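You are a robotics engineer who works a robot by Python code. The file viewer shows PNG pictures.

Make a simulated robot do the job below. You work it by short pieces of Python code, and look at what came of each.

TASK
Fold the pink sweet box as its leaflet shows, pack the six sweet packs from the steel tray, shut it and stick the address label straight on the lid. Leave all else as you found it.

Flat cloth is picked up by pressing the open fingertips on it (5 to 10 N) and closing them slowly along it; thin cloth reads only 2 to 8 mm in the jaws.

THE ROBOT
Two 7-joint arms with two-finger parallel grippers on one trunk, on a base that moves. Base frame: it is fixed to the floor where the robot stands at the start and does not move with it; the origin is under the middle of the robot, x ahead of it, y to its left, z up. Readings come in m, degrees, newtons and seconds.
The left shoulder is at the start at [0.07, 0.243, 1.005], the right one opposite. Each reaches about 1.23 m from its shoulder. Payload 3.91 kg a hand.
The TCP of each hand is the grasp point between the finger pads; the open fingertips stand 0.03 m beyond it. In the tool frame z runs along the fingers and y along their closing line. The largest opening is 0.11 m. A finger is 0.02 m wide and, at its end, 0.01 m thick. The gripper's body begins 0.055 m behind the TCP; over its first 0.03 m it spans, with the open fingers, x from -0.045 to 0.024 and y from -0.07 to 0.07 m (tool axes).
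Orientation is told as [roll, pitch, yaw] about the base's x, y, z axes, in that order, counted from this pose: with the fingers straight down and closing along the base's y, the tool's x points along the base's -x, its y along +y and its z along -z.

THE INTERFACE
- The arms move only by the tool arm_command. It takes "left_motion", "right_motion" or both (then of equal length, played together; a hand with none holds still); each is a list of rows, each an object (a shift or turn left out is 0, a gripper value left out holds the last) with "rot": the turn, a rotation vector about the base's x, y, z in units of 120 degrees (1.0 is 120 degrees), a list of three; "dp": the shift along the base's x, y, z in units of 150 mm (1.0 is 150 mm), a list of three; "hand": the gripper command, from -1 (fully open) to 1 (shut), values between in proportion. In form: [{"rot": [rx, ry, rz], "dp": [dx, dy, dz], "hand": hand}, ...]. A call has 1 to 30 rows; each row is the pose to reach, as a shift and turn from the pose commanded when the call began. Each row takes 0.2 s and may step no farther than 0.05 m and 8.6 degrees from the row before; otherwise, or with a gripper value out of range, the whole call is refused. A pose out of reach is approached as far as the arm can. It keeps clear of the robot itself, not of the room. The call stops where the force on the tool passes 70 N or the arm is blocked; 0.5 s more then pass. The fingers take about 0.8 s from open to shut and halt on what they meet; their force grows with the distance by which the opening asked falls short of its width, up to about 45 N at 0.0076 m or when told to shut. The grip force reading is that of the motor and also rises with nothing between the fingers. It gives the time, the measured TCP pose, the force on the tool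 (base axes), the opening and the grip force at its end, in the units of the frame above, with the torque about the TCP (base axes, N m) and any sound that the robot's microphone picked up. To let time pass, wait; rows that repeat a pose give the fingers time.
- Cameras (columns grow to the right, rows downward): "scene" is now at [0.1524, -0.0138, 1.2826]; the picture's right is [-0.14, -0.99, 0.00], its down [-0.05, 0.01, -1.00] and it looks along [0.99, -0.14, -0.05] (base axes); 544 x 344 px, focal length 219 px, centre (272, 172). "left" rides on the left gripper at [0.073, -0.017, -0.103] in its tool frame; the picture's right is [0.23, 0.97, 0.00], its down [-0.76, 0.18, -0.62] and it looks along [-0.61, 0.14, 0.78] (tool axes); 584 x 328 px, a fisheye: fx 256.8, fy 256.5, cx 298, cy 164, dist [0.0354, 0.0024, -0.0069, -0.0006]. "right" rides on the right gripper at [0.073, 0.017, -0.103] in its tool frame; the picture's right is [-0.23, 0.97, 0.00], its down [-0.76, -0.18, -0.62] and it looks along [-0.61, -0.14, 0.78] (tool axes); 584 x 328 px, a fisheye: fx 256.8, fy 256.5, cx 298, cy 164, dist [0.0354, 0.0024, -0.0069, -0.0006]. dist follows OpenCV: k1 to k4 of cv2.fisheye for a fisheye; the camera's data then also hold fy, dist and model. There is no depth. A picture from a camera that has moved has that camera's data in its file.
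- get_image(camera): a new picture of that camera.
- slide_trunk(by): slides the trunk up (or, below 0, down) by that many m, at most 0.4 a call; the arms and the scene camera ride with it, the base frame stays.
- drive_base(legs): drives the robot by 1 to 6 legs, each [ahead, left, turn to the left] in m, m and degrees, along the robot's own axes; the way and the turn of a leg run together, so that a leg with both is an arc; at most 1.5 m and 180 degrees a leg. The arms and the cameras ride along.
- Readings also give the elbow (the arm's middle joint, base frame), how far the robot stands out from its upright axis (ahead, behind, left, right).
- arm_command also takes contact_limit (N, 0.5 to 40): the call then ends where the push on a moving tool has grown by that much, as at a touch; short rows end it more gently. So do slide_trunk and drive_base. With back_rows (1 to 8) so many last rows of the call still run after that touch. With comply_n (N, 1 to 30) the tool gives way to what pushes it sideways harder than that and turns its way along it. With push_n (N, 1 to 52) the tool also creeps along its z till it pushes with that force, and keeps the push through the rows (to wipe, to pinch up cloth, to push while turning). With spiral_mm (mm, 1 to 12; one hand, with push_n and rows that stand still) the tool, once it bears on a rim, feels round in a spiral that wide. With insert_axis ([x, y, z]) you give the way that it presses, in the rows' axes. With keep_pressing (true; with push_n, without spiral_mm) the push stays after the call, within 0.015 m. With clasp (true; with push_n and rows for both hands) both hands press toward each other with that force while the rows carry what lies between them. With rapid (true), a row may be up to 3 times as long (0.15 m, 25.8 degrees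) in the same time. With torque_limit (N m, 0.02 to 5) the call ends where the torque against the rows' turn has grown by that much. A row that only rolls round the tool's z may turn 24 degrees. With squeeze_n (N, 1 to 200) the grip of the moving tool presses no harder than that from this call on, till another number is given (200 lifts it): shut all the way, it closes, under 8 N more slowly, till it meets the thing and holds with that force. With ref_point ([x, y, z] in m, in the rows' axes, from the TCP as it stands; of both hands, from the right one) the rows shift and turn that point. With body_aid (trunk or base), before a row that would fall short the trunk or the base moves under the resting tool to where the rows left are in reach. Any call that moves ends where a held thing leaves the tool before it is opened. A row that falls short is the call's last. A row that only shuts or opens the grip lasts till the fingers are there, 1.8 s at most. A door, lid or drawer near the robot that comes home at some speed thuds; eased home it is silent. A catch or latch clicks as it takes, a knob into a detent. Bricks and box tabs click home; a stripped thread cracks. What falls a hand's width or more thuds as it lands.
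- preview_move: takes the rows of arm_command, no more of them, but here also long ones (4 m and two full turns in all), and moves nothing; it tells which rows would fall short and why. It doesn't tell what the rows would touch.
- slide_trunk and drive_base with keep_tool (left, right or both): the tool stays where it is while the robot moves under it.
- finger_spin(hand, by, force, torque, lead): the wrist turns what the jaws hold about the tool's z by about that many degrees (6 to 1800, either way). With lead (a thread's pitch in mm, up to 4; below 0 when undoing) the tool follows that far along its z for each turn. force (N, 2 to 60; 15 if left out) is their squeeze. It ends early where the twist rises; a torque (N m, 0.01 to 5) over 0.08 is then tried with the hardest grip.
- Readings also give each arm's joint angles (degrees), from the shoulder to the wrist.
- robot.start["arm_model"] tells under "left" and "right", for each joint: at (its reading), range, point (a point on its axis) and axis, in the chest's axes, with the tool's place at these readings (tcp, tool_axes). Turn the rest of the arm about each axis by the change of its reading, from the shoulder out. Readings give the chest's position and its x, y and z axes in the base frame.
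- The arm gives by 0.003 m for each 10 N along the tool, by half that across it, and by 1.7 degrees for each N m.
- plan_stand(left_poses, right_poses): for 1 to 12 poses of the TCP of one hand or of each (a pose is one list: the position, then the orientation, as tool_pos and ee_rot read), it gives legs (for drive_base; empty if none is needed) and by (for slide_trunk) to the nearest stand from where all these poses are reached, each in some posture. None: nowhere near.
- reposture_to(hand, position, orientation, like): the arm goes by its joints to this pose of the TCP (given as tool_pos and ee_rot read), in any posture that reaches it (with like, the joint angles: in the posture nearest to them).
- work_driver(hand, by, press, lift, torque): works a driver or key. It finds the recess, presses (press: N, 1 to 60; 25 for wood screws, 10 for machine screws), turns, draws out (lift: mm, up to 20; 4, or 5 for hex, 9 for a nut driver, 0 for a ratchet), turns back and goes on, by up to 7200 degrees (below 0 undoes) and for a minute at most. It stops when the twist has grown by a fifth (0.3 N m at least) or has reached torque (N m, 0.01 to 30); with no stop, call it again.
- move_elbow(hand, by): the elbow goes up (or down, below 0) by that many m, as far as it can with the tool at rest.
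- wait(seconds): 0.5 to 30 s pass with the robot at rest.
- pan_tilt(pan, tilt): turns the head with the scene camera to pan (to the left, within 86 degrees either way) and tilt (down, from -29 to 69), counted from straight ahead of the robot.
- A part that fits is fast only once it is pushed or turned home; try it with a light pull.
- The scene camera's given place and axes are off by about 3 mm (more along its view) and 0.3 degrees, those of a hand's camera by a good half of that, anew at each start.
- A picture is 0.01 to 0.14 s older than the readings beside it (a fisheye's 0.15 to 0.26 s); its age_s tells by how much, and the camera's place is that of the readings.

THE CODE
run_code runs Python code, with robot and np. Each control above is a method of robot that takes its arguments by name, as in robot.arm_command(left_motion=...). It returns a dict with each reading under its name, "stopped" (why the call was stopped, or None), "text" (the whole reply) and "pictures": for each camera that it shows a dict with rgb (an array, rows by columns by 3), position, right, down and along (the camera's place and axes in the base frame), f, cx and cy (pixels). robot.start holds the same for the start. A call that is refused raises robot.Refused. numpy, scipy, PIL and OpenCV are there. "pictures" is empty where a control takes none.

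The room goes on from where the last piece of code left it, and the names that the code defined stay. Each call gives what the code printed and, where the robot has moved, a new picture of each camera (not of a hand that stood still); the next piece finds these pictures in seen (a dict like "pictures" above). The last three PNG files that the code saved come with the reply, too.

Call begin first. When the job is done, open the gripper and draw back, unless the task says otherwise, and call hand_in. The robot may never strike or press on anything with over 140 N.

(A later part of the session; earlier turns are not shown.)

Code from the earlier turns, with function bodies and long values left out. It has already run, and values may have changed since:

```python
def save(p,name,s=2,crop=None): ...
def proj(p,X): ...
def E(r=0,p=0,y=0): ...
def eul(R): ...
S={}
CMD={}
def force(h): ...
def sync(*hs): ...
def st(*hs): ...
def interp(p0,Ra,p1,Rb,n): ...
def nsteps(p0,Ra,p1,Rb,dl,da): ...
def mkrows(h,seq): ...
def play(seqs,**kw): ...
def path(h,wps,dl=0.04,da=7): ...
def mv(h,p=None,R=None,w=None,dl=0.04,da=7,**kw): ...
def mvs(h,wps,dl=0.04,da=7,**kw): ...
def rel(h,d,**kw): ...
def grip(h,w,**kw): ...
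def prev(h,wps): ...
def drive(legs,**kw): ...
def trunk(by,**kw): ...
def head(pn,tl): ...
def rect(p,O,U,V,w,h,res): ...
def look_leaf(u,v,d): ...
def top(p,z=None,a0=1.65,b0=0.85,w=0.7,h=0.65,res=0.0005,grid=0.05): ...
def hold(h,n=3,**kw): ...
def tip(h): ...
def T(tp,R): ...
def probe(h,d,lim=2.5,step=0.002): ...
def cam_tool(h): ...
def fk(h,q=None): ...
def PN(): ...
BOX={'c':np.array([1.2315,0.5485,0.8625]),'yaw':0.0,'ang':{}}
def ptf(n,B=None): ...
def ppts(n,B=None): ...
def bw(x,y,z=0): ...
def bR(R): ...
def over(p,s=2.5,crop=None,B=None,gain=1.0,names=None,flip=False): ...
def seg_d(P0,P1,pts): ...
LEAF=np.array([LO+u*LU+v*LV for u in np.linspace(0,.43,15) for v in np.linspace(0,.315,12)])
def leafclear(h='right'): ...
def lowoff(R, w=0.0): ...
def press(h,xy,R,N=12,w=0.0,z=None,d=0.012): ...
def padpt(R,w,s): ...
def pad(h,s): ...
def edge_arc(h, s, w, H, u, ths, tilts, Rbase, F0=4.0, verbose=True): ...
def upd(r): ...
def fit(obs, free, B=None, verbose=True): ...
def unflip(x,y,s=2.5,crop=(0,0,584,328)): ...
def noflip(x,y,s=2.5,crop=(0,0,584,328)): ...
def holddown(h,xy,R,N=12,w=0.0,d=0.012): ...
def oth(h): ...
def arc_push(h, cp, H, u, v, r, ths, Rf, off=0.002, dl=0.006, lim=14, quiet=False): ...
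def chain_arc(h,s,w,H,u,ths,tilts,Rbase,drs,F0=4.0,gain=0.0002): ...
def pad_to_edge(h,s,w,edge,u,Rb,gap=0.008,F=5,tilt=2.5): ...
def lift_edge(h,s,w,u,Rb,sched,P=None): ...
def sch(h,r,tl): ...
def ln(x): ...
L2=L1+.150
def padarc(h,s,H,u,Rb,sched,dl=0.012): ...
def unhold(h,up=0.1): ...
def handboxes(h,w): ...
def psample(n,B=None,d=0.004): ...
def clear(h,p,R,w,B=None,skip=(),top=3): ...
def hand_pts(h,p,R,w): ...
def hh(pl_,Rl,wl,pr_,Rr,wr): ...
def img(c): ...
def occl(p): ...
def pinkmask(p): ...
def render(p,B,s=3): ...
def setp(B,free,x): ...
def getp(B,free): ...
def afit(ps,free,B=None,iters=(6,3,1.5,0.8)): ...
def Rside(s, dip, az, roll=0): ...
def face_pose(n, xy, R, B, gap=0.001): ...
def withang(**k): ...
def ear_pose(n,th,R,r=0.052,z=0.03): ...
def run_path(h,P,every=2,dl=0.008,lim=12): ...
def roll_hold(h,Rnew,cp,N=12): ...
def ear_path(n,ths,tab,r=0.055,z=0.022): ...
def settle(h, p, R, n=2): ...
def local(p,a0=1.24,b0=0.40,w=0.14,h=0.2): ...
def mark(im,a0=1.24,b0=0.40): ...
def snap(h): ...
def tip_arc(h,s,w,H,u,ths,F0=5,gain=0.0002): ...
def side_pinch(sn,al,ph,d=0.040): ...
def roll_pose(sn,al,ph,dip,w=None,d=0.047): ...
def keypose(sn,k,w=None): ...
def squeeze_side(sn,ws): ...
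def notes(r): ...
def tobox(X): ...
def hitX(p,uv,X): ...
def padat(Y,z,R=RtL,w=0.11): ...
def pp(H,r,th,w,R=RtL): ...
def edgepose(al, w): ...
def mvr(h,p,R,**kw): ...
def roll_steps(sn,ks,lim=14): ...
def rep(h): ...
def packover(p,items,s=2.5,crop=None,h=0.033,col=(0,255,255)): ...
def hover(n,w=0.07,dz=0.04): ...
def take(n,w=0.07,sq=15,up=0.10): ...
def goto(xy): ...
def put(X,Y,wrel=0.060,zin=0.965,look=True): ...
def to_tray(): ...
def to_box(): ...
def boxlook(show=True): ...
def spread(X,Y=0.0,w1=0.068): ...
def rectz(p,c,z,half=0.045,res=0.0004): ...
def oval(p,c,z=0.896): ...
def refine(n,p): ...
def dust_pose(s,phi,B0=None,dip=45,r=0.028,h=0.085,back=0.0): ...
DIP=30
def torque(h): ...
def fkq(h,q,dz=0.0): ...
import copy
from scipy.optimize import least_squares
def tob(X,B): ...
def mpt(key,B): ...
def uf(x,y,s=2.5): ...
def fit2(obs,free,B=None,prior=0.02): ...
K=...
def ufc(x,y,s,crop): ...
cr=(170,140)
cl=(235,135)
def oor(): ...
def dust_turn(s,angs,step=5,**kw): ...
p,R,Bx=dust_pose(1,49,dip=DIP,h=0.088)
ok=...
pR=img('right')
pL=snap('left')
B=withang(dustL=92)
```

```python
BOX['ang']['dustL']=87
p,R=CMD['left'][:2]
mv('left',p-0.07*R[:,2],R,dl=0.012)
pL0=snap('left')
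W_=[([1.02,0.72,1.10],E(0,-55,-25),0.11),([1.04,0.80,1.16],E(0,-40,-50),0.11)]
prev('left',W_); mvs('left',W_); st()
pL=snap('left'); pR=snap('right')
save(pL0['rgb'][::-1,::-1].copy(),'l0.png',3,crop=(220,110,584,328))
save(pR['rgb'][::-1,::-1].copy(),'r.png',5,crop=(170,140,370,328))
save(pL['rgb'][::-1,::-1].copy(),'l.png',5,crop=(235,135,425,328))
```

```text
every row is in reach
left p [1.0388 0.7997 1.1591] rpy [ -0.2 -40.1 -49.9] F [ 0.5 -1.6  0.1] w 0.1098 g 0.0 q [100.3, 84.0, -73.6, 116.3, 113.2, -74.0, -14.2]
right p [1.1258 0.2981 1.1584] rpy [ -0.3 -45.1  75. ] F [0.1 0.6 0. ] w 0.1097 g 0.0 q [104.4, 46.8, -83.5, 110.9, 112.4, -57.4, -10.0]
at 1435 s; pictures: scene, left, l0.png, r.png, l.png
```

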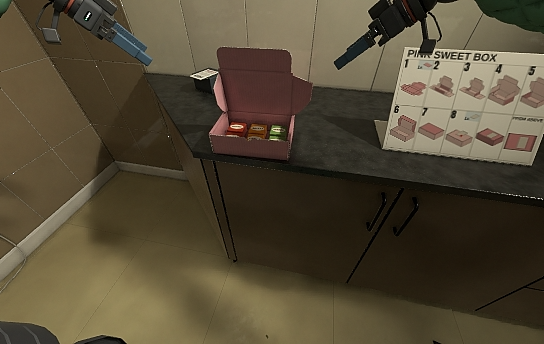

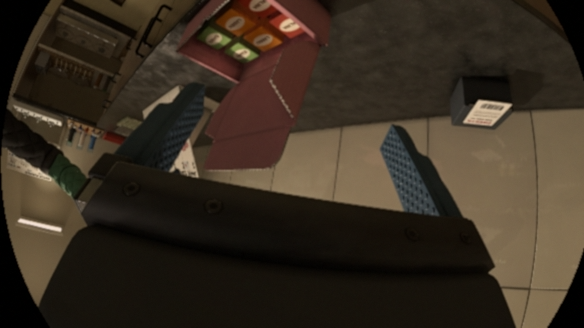

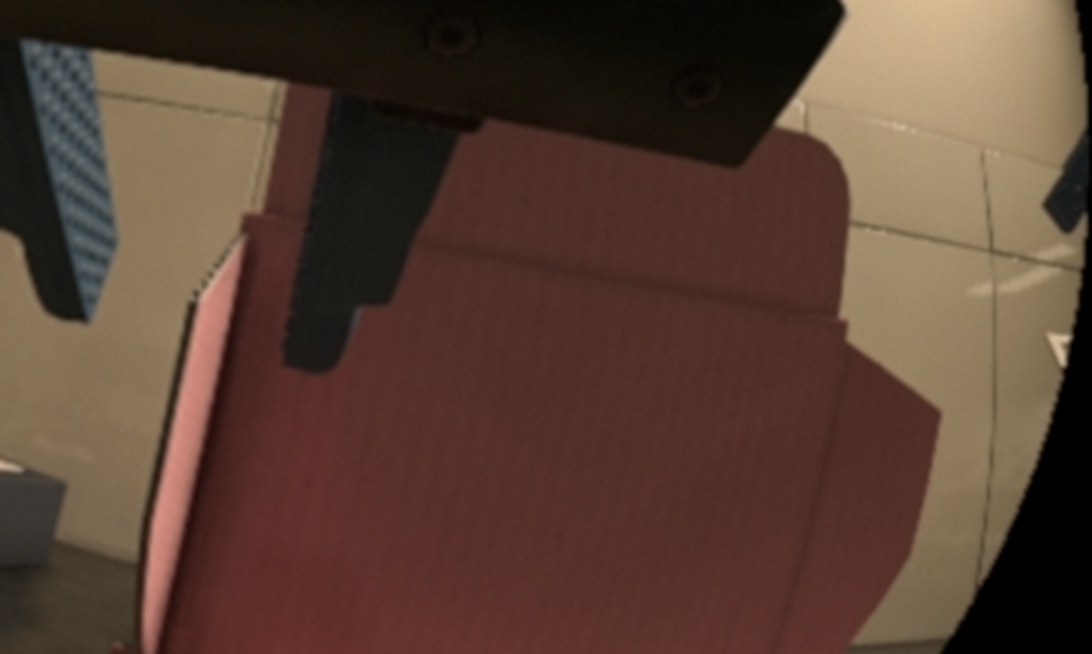

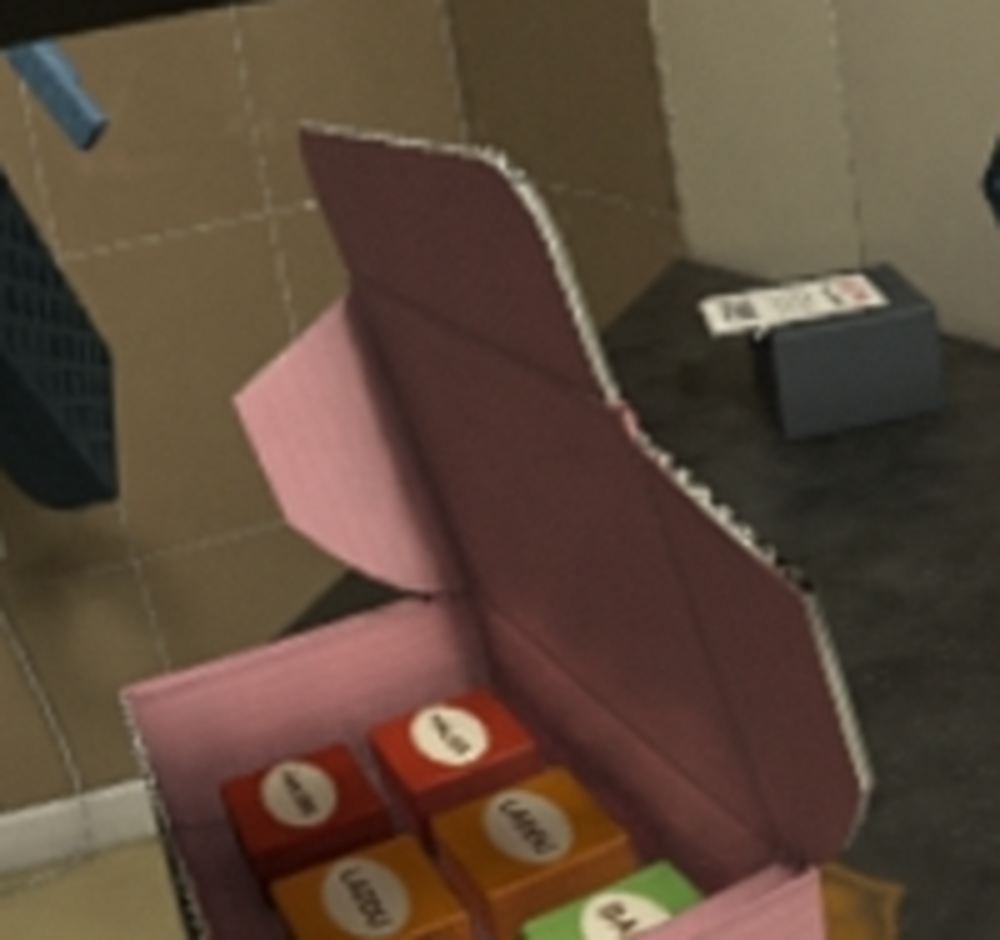

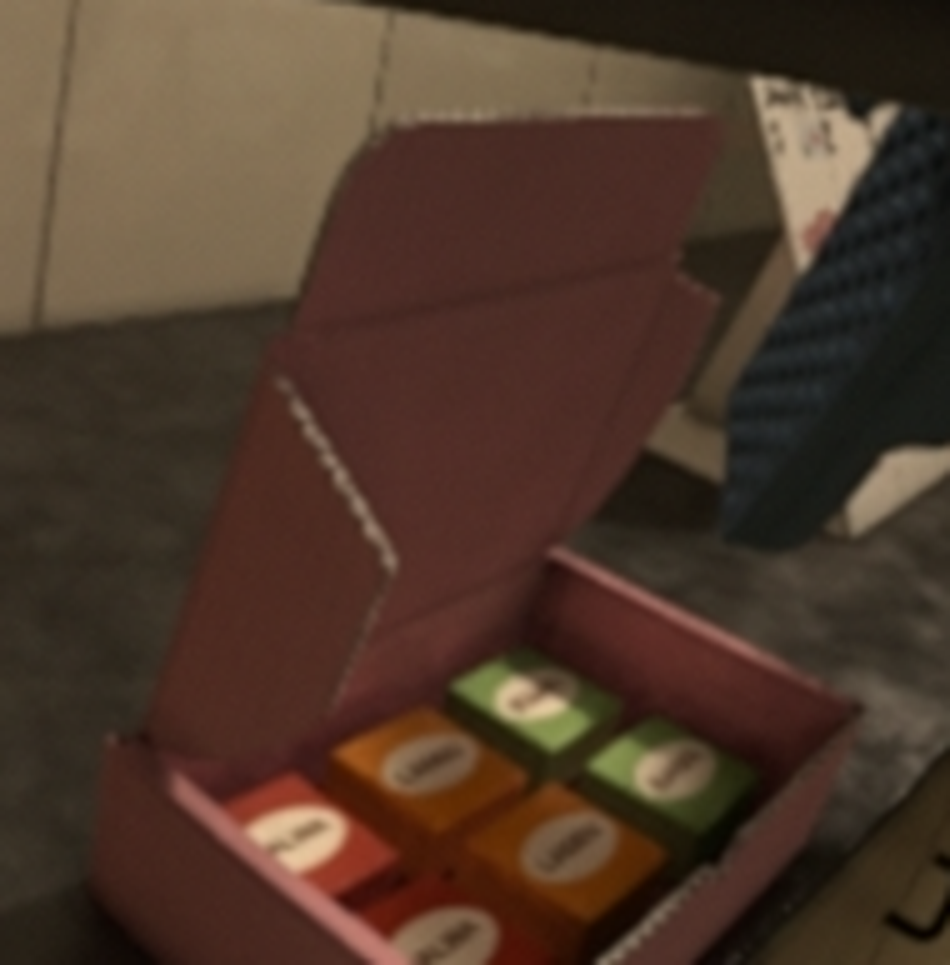

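```python
c0=(220,110)
obs=[(pR,'RB',ufc(449,735,5,cr)),(pR,'RF',ufc(299,793,5,cr)),(pR,'OB',ufc(528,826,5,cr)),(pR,'OF',ufc(366,897,5,cr)),
     (pR,K['tcR'],ufc(622,406,5,cr)),(pR,K['tcL'],ufc(350,280,5,cr)),(pR,K['dL1'],ufc(234,401,5,cr)),(pR,K['dL2'],ufc(289,525,5,cr)),(pR,K['dR1'],ufc(808,594,5,cr)),(pR,K['dR2'],ufc(868,785,5,cr)),
     (pR,K['tR'],ufc(508,168,5,cr)),(pR,K['tL'],ufc(302,126,5,cr)),(pR,K['hL'],ufc(465,590,5,cr)),(pR,K['hR'],ufc(778,866,5,cr)),
     (pL,'GB',ufc(535,694,5,cl)),(pL,'GF',ufc(673,769,5,cl)),(pL,'OB',ufc(430,763,5,cl)),(pL,'OF',ufc(566,845,5,cl)),
     (pL,K['tcL'],ufc(278,340,5,cl)),(pL,K['tcR'],ufc(682,255,5,cl)),(pL,K['dL1'],ufc(394,568,5,cl)),(pL,K['dL2'],ufc(335,708,5,cl)),(pL,K['dR1'],ufc(718,298,5,cl)),(pL,K['tL'],ufc(365,145,5,cl)),(pL,K['hL'],ufc(148,735,5,cl)),(pL,K['hR'],ufc(552,548,5,cl)),
     (pL0,K['tcL'],ufc(244,214,3,c0)),(pL0,K['tcR'],ufc(847,321,3,c0)),(pL0,K['dL1'],ufc(192,300,3,c0)),(pL0,K['dL2'],ufc(146,525,3,c0)),(pL0,K['dR1'],ufc(941,412,3,c0)),(pL0,K['dR2'],ufc(910,555,3,c0))]
B=fit2(obs,['a','b','yaw','back','lid','tuck','dustL','dustR'])
BOX.update(copy.deepcopy(B))
for phi in (0,45,90,128):
    p,R,Bx=dust_pose(-1,phi,dip=DIP,h=0.088); print(phi,p,eul(R),clear('right',p,R,0.002,Bx,skip=[('tip','dustR'),('fing','dustR')]))
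p,R,Bx=dust_pose(-1,0,back=0.065,dip=DIP,h=0.088)
W_=[(p+[-0.03,0,0.05],R,0.04),(p,R,0.04)]
prev('right',W_+[(*dust_pose(-1,a,dip=DIP,h=0.088)[:2],None) for a in range(0,132,6)])
wr=p-0.19*R[:,2]; print('wrist',wr,np.linalg.norm(LEAF-wr,axis=1).min())
```

```text
{'a': np.float64(1133.5), 'b': np.float64(549.1), 'yaw': np.float64(2.9), 'back': np.float64(88.4), 'lid': np.float64(14.1), 'tuck': np.float64(-4.1), 'dustL': np.float64(87.0), 'dustR': np.float64(0.8)} res [ 1.8  2.2  0.9  2.6  2.6  2.3  1.6  3.   2.3 -0.6  2.2  1.8  1.3 -0.6  0.2  0.2  1.7 -0.4  0.2  0.3  0.2  2.2  1.3  0.7 -3.7  1.6 -2.2  4.9 -2.   3.  -1.2
  3.4 -2.   3.5 -1.7  3.6 -1.4  2.6 -0.4  1.8 -1.3  2.1  1.7 -0.3 -1.2  1.9 -4.   7.6  1.   4.9  2.7  1.4 -0.5  3.5  0.7  3.6 -0.   0.2 -0.3  1.  -0.3  3.8
  0.6  4.2]
0 [1.1977 0.3886 1.0312] [-23.9453 -57.7186 113.4737] [(23, 'tip-1', 'lid'), (23, 'tip+1', 'lid'), (39, 'body', 'dustR')]
45 [1.1597 0.4025 1.023 ] [-23.3309 -67.231   68.8936] [(23, 'tip+1', 'lid'), (23, 'tip-1', 'lid'), (39, 'body', 'dustR')]
90 [1.1423 0.4399 1.0195] [ -0.     -72.519    2.8953] [(23, 'tip+1', 'lid'), (23, 'tip-1', 'lid'), (39, 'body', 'dustR')]
128 [1.1518 0.4736 1.022 ] [ 21.4198 -68.5663 -54.4982] [(11, 'tip+1', 'lid'), (19, 'tip-1', 'lid'), (20, 'body', 'tuck')]
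every row is in reach
wrist [1.1812 0.1667 1.1557] 0.1599552465977697
at 1435 s; pictures: scene
```

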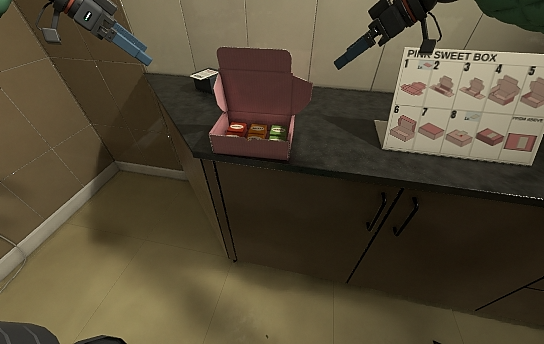

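```python
mv('left',[1.06,0.86,1.16],E(0,-42,-60))
mvs('right',W_); settle('right',p,R); st(); print(leafclear('right'))
prev('right',[(*dust_pose(-1,a,dip=DIP,h=0.088)[:2],None) for a in range(0,132,5)])
pR=snap('right'); pL=snap('left'); save(over(pL,flip=True),'l.png',1); save(over(pR,flip=True),'r.png',1)
```

```text
left p [1.0587 0.8602 1.1595] rpy [ -0.1 -42.3 -60.1] F [-0.9  0.6  0.5] w 0.1098 g 0.1 q [97.8, 84.3, -72.7, 107.1, 121.8, -77.9, -33.0]
right p [1.1928 0.3347 1.0615] rpy [-23.9 -58.  113.2] F [-0.2 -0.6  0. ] w 0.0403 g 0.0 q [85.5, 42.7, -75.1, 102.7, 120.4, -48.2, -49.8]
0.17
every row is in reach
at 1443 s; pictures: scene, right, left, l.png, r.png
```

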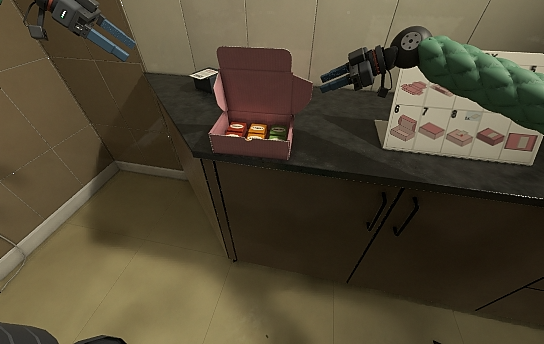

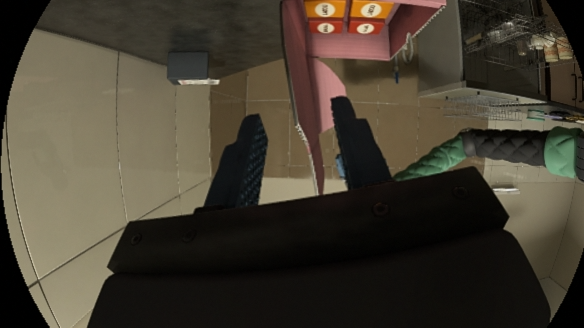

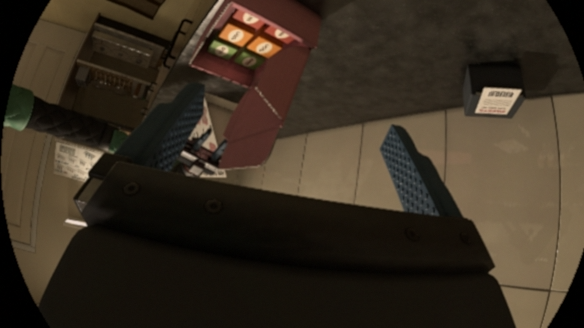

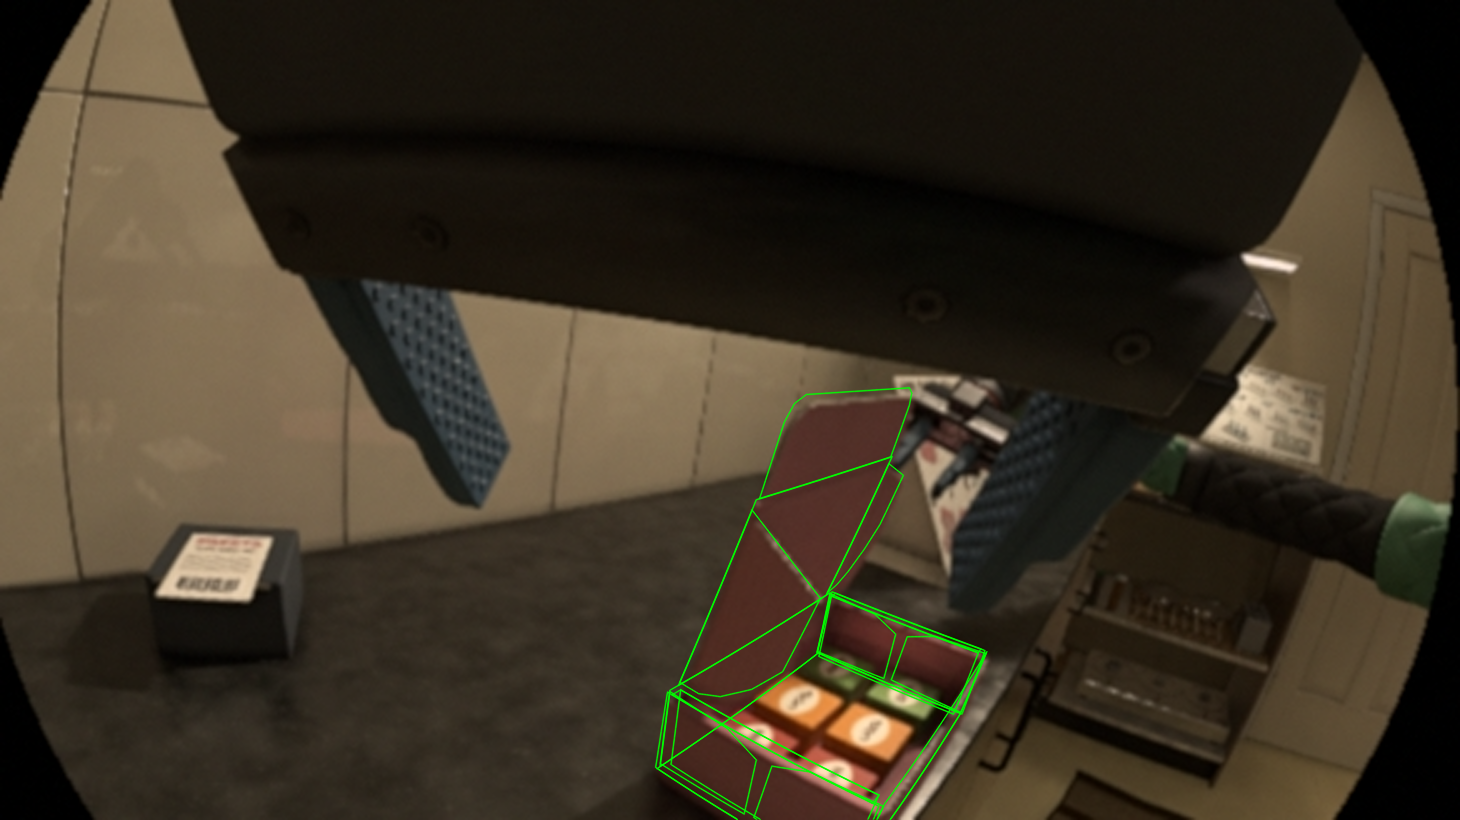

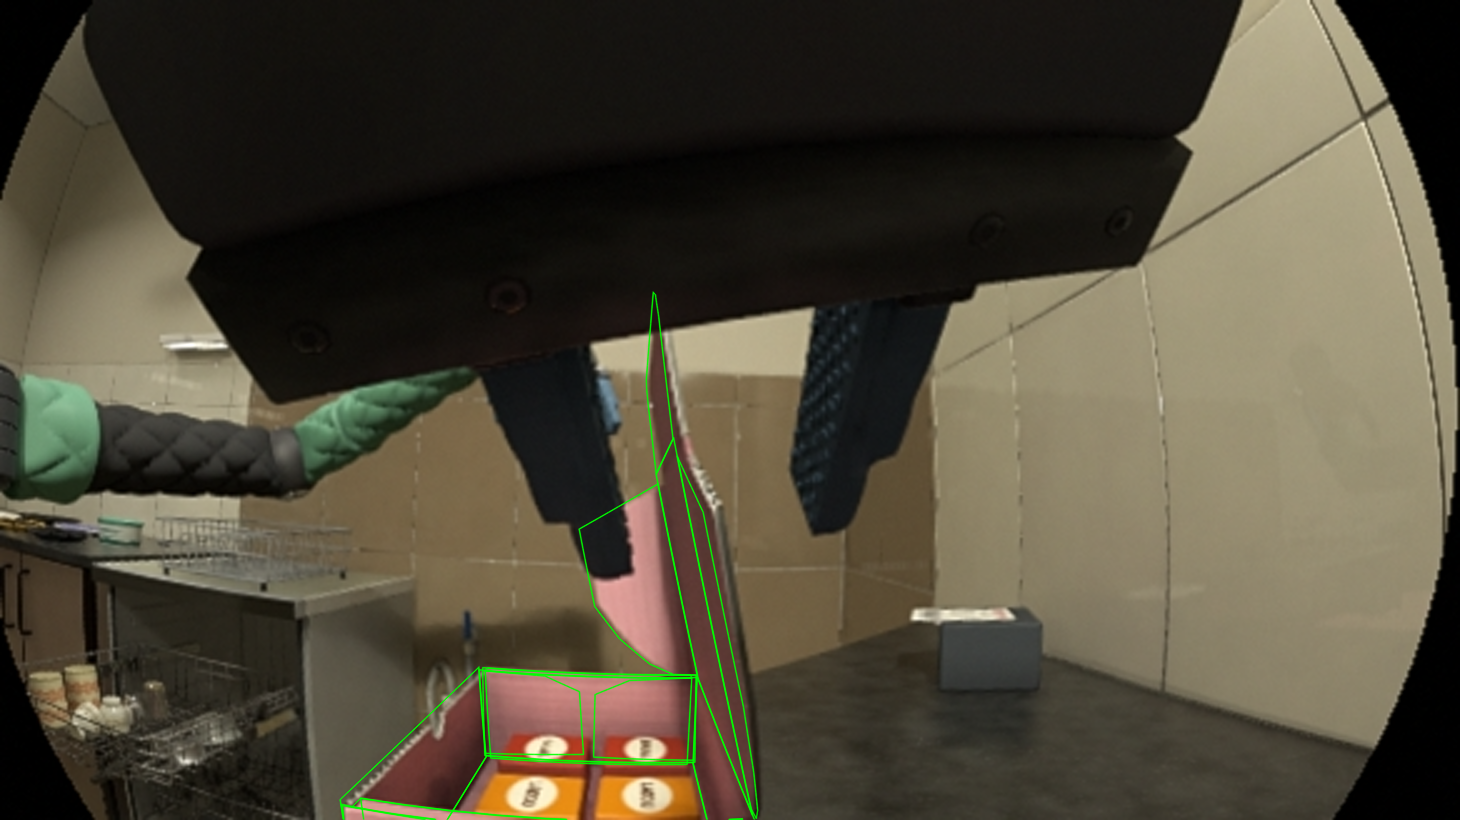

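```python
BOX['ang']['lid']=12.8
p,R,Bx=dust_pose(-1,0,dip=DIP,h=0.088)
mv('right',p,R,0.03,dl=0.008,contact_limit=3); print(S['stopped'])
settle('right',p,R)
grip('right',0.012); grip('right',0.0,squeeze_n=30); hold('right',3)
print(S['right_width'],S['right_grip_force'],force('right'),torque('right'))
ok=dust_turn(-1,[0,25,50,75,95,112,126])
if ok:
    ok=dust_turn(-1,[126,108,93])
    grip('right',0.035); hold('right',4)
pR=snap('right'); pL=img('left'); B=withang(dustR=93)
save(over(pR,B=B,flip=True),'r.png',1); save(over(pL,B=B,flip=True),'l.png',1)
```

```text
None
0.0021 27.0 [-1.5026 -0.5851  0.2   ] [0.0349 0.1667 0.06  ]
25 F [-1.5 -0.   2.2] Tq [ 0.07 -0.03  0.17] w 0.0021 [94.3, 41.6, -91.7, 113.2, 74.7, -25.6, 9.2]
50 F [-0.7 -3.7  2.8] Tq [ 0.04 -0.15 -0.09] w 0.0021 [81.7, 37.5, -78.8, 121.5, 31.9, -52.2, 52.5]
75 F [ 0.9 -2.3  1.1] Tq [-0.01 -0.17 -0.07] w 0.0021 [78.9, 28.3, -77.4, 122.9, 16.3, -81.5, 71.8]
95 F [-1.2 -2.2  5.1] Tq [-0.11 -0.21 -0.07] w 0.0021 [78.1, 19.6, -77.8, 118.7, 9.9, -102.5, 82.0]
112 F [-1.2  1.8  0.4] Tq [-0.01  0.2   0.16] w 0.0021 [87.6, 14.0, -86.6, 112.6, 18.6, -115.2, 100.0]
126 F [-0.4 -0.7 -0.6] Tq [0.09 0.27 0.04] w 0.0021 [104.5, 7.8, -102.6, 105.5, 43.2, -115.5, 125.2]
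108 F [-1.   1.2  0.1] Tq [-0.06  0.3   0.05] w 0.0021 [112.8, 11.6, -111.1, 114.2, 40.6, -98.8, 122.3]
93 F [ 0.7  0.4 -0.1] Tq [-0.13  0.27  0.  ] w 0.0021 [114.8, 17.0, -113.7, 119.6, 33.1, -86.2, 115.3]
at 1472 s; pictures: scene, right, r.png, l.png
```

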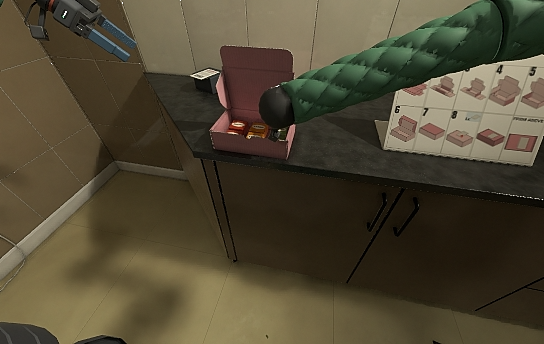

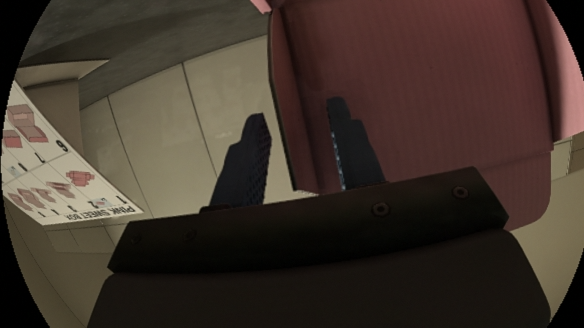

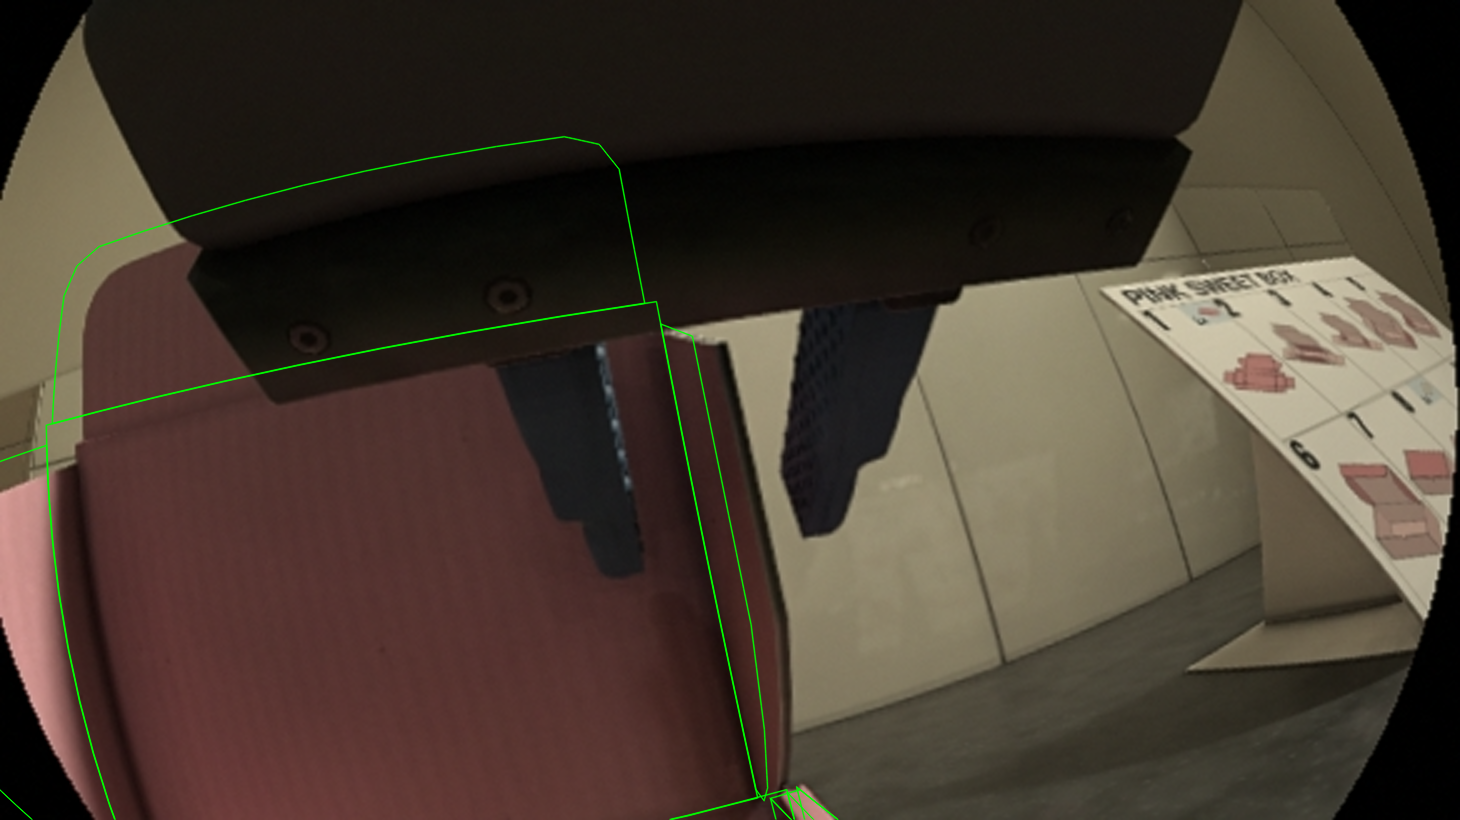

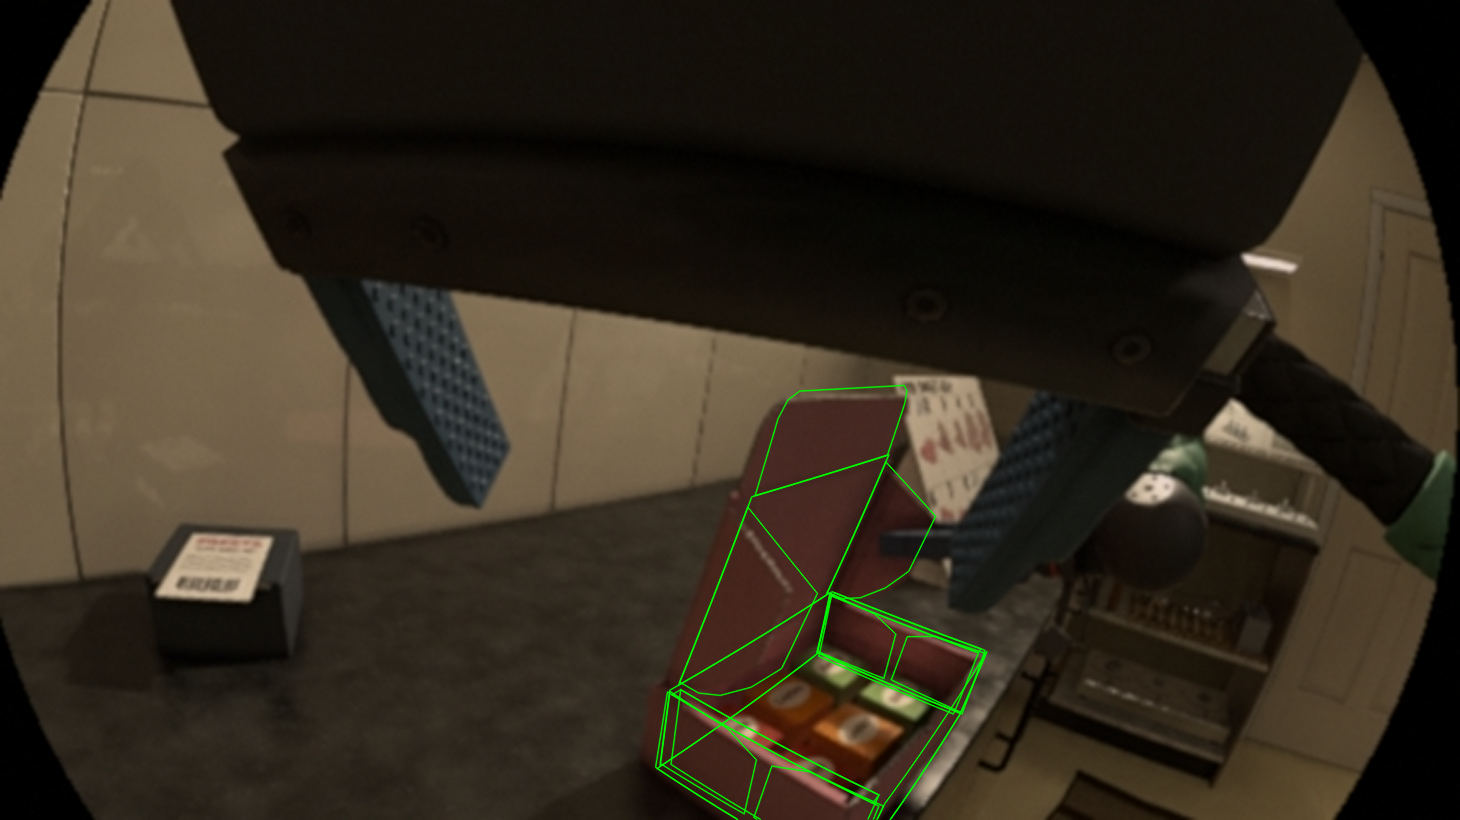

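```python
BOX['ang']['dustR']=85
p,R=CMD['right'][:2]
mv('right',p-0.07*R[:,2],R,dl=0.012)
W_=[([1.03,0.53,1.12],E(0,-50,0),0.11)]; prev('right',W_); mvs('right',W_); st()
pR=snap('right'); pL=img('left')
save(pR['rgb'][::-1,::-1].copy(),'r.png',4,crop=(160,110,420,328))
save(pL['rgb'][::-1,::-1].copy(),'l.png',5,crop=(235,135,425,328))
```

```text
every row is in reach
left p [1.0599 0.8609 1.1597] rpy [ -0.1 -42.2 -60.1] F [-0.3  0.2  0.3] w 0.1098 g 0.1 q [99.2, 84.2, -74.2, 107.3, 121.7, -77.7, -32.7]
right p [1.0297 0.5275 1.1182] rpy [ -0.6 -49.8   0.4] F [0.2 0.7 0. ] w 0.1101 g 0.0 q [119.4, 11.4, -96.3, 117.4, 67.1, -90.5, 107.1]
at 1475 s; pictures: scene, right, r.png, l.png
```

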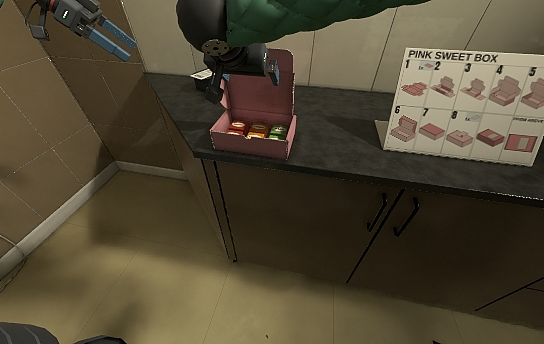

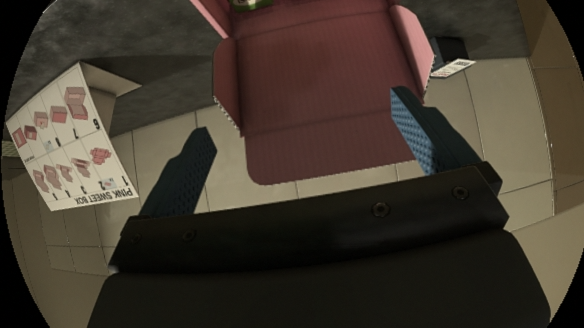

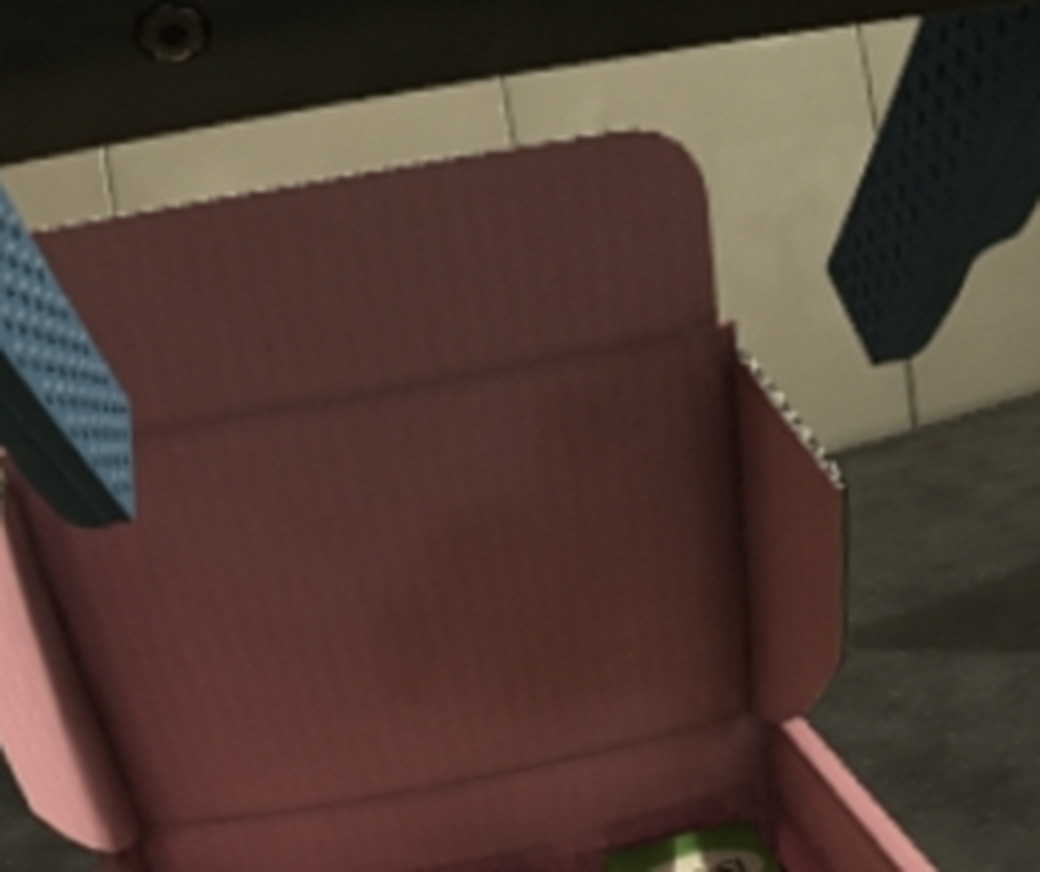

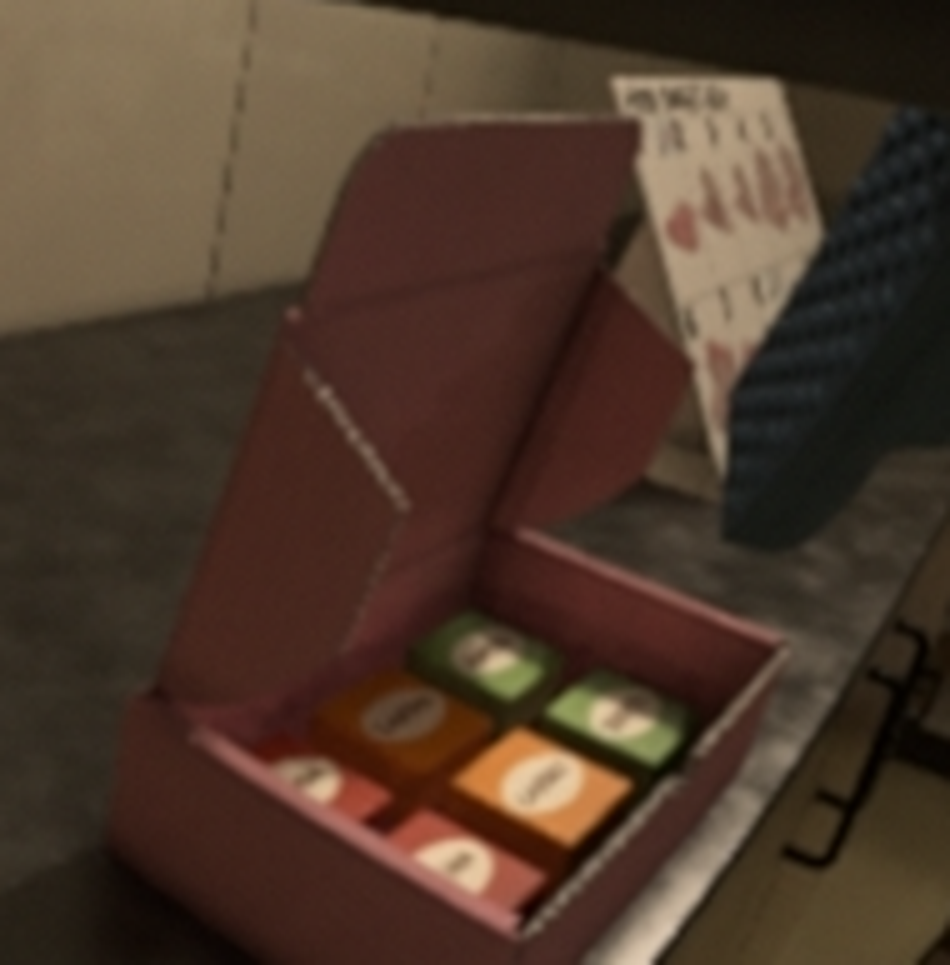

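```python
c1=(160,110)
def fit2(obs,free,B=None,prior=0.02):
    B=copy.deepcopy(B or BOX)
    def get(k): return {'a':B['c'][0]*1000,'b':B['c'][1]*1000,'z':B['c'][2]*1000,'yaw':B['yaw']}.get(k,B['ang'].get(k,0))
    x0=np.array([get(k) for k in free],float)
    def setx(x):
        for k,v in zip(free,x):
            if k in('a','b','z'): B['c']['abz'.index(k)]=v/1000
            elif k=='yaw': B['yaw']=float(v)
            else: B['ang'][k]=float(v)
    def res(x):
        setx(x); return np.concatenate([np.array(proj(p,mpt(k,B))).ravel()-uv for p,k,uv in obs]+[prior*(x-x0)])
    r=least_squares(res,x0); res(r.x)
    print({k:round(float(v),1) for k,v in zip(free,r.x)},'res',np.round(r.fun[:2*len(obs)],1))
    return B
obs=[(pR,K['tcR'],ufc(734,323,4,c1)),(pR,K['dR1'],ufc(843,485,4,c1)),(pR,K['dR2'],ufc(845,652,4,c1)),(pR,K['dL2'],ufc(30,808,4,c1)),(pR,K['tR'],ufc(680,142,4,c1)),(pR,K['hR'],ufc(755,710,4,c1)),(pR,K['hL'],ufc(145,832,4,c1)),(pR,K['dL1'],np.array([434.,61.])),
     (pL,'GB',ufc(489,656,5,cl)),(pL,'GF',ufc(623,713,5,cl)),(pL,'OB',ufc(402,713,5,cl)),(pL,'OF',ufc(541,784,5,cl)),
     (pL,K['tcL'],ufc(291,315,5,cl)),(pL,K['tcR'],ufc(608,245,5,cl)),(pL,K['dL1'],ufc(407,508,5,cl)),(pL,K['dL2'],ufc(348,645,5,cl)),(pL,K['dR1'],ufc(693,365,5,cl)),(pL,K['dR2'],ufc(643,477,5,cl)),(pL,K['tL'],ufc(372,142,5,cl)),(pL,K['hL'],ufc(160,690,5,cl)),(pL,K['hR'],ufc(488,533,5,cl))]
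B=fit2(obs,['a','b','z','yaw','back','lid','tuck','dustL','dustR'])
save(over(pR,B=B,flip=True),'r.png',1); save(over(pL,B=B,flip=True),'l.png',1)
```

```text
{'a': 1140.9, 'b': 551.3, 'z': 857.4, 'yaw': -1.5, 'back': 90.6, 'lid': 7.7, 'tuck': 10.0, 'dustL': 87.3, 'dustR': 84.0} res [ 1.2 -1.3  0.2 -0.5 -0.3 -2.6 -0.5 -1.7  1.4  0.7 -0.7 -3.2 -0.2 -1.6 -0.6 -5.6 -1.6  2.  -0.4  1.7 -2.   1.2 -0.1  2.6  3.2  1.7  2.6  1.3  1.6  3.6  1.3
  0.4 -0.8  2.3 -1.4  2.4 -3.   2.5 -0.   1.1  0.5  1.7]
at 1475 s; pictures: r.png, l.png
```

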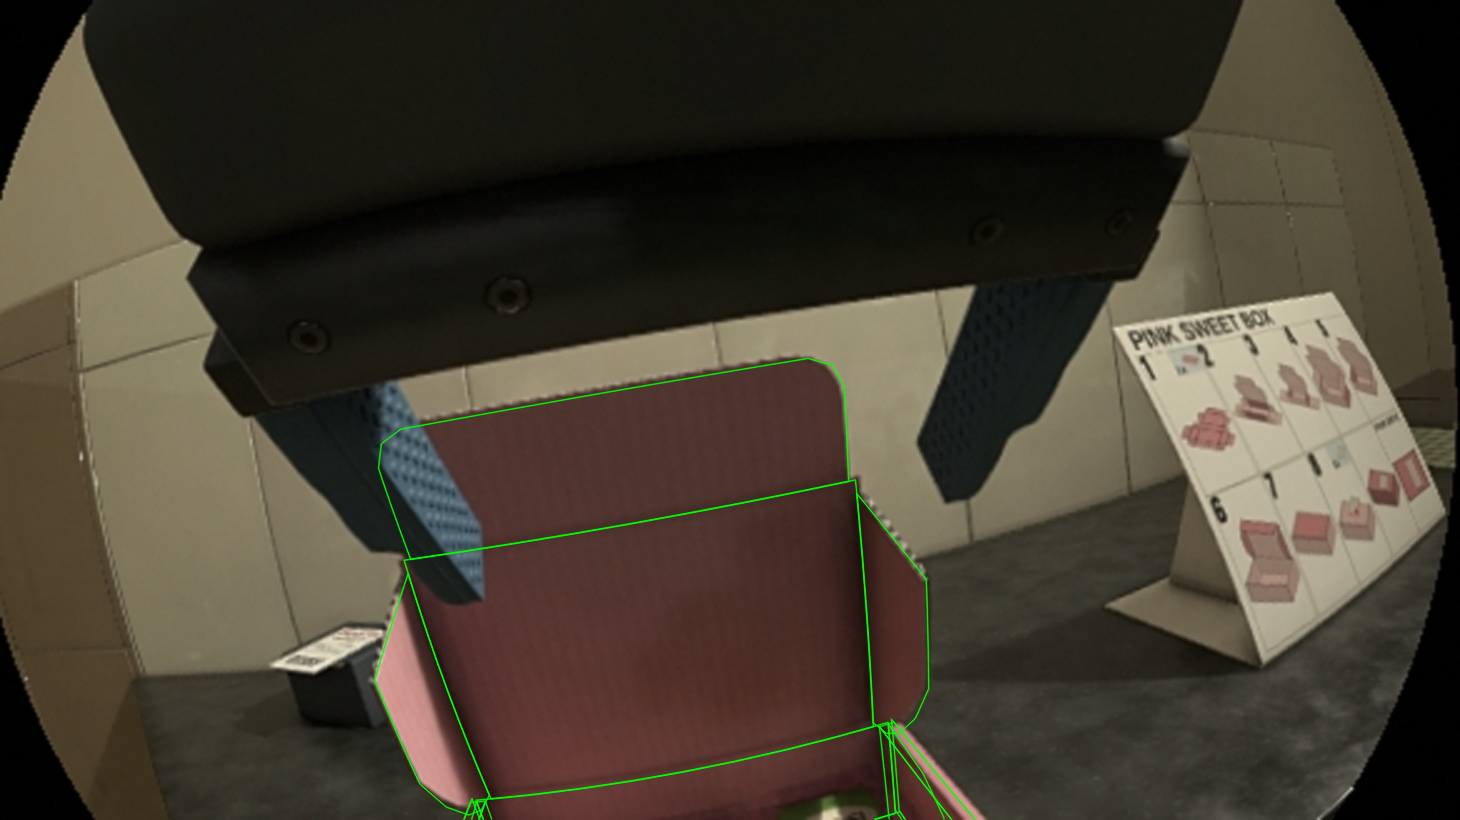

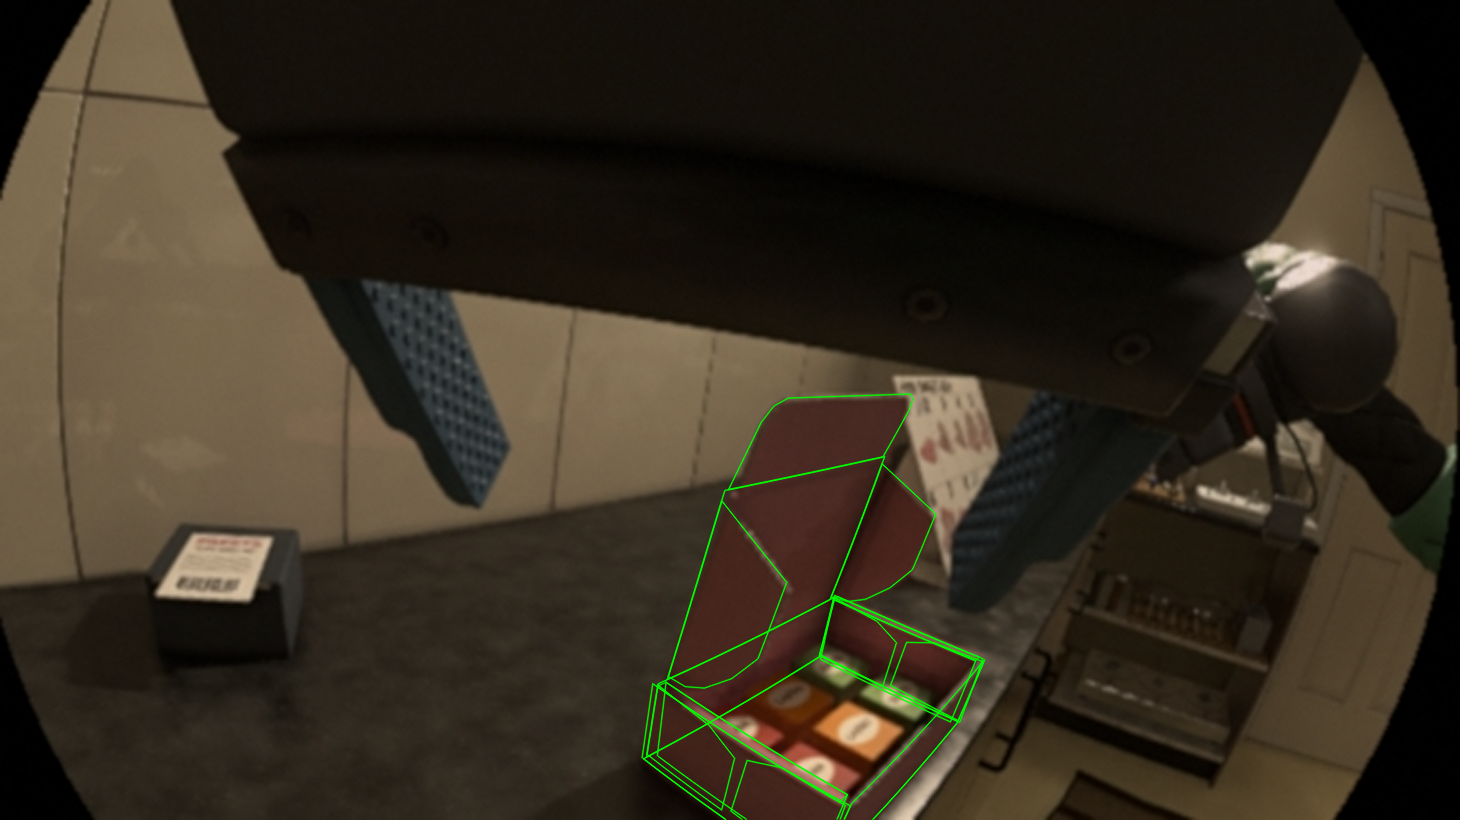

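```python
BOX.update(copy.deepcopy(B)); BOX['c'][2]=0.8600; BOX['ang']['lid']=9; BOX['ang']['tuck']=5
def tuck_pose(phi,lid=None,r=0.026,Y=0.0,back=0.0):
    B=withang(tuck=phi) if lid is None else withang(tuck=phi,lid=lid)
    Rp,t=ptf('tuck',B); z=-Rp[:,0]; x=-Rp[:,1]
    R=np.stack([x,np.cross(z,x),z],1)
    tp=Rp@np.array([L2+r,Y,0])+t-back*z
    return T(tp,R),R,B
for phi in (5,50,100):
    p,R,Bx=tuck_pose(phi); print(phi,p,eul(R),clear('right',p,R,0.002,Bx,skip=[('tip','tuck'),('fing','tuck')]))
p,R,Bx=tuck_pose(5,back=0.065)
W_=[(np.array([1.08,0.50,1.22]),E(-10,-25,45),0.05),(p+[-0.01,0,0.02],R,0.05),(p,R,0.05)]
for wp in path('right',W_)[::2]: print(clear('right',wp[0],wp[1],0.11,top=1),end=' ')
prev('right',W_+[(*tuck_pose(a)[:2],None) for a in range(5,106,5)])
mvs('right',W_); settle('right',p,R); st()
prev('right',[(*tuck_pose(a)[:2],None) for a in range(5,106,5)])
pR=snap('right'); pL=img('left'); save(over(pL,flip=True),'l.png',1); save(over(pR,flip=True),'r.png',1)
```

```text
5 [1.1775 0.5504 1.1311] [-14.5951   0.      88.5362] [(26, 'tip+1', 'lid'), (26, 'tip-1', 'lid'), (47, 'body', 'tuck')]
50 [1.1434 0.5513 1.1052] [-59.5951   0.      88.5362] [(26, 'tip-1', 'lid'), (26, 'tip+1', 'lid'), (47, 'body', 'tuck')]
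100 [1.1389 0.5514 1.0581] [-109.5951    0.       88.5362] [(24, 'tip+1', 'lid'), (24, 'body', 'front'), (26, 'tip-1', 'lid')]
[(102, 'tip-1', 'tuck')] [(78, 'tip-1', 'tuck')] [(68, 'tip-1', 'tuck')] [(75, 'tip-1', 'tuck')] [(66, 'tip-1', 'tuck')] [(62, 'tip-1', 'tuck')] [(63, 'tip-1', 'tuck')] [(70, 'tip-1', 'tuck')] every row is in reach
left p [1.0587 0.8589 1.1595] rpy [ -0.  -42.2 -60.1] F [0.3 0.5 0.8] w 0.1098 g 0.1 q [99.2, 84.3, -74.2, 107.5, 121.7, -77.6, -32.8]
right p [1.1614 0.5512 1.1924] rpy [-14.9   0.   88.6] F [-0.7 -1.3  0.1] w 0.0499 g 0.1 q [114.5, 7.5, -88.6, 83.2, 98.7, -93.7, -12.5]
every row is in reach
at 1483 s; pictures: scene, right, l.png, r.png
```

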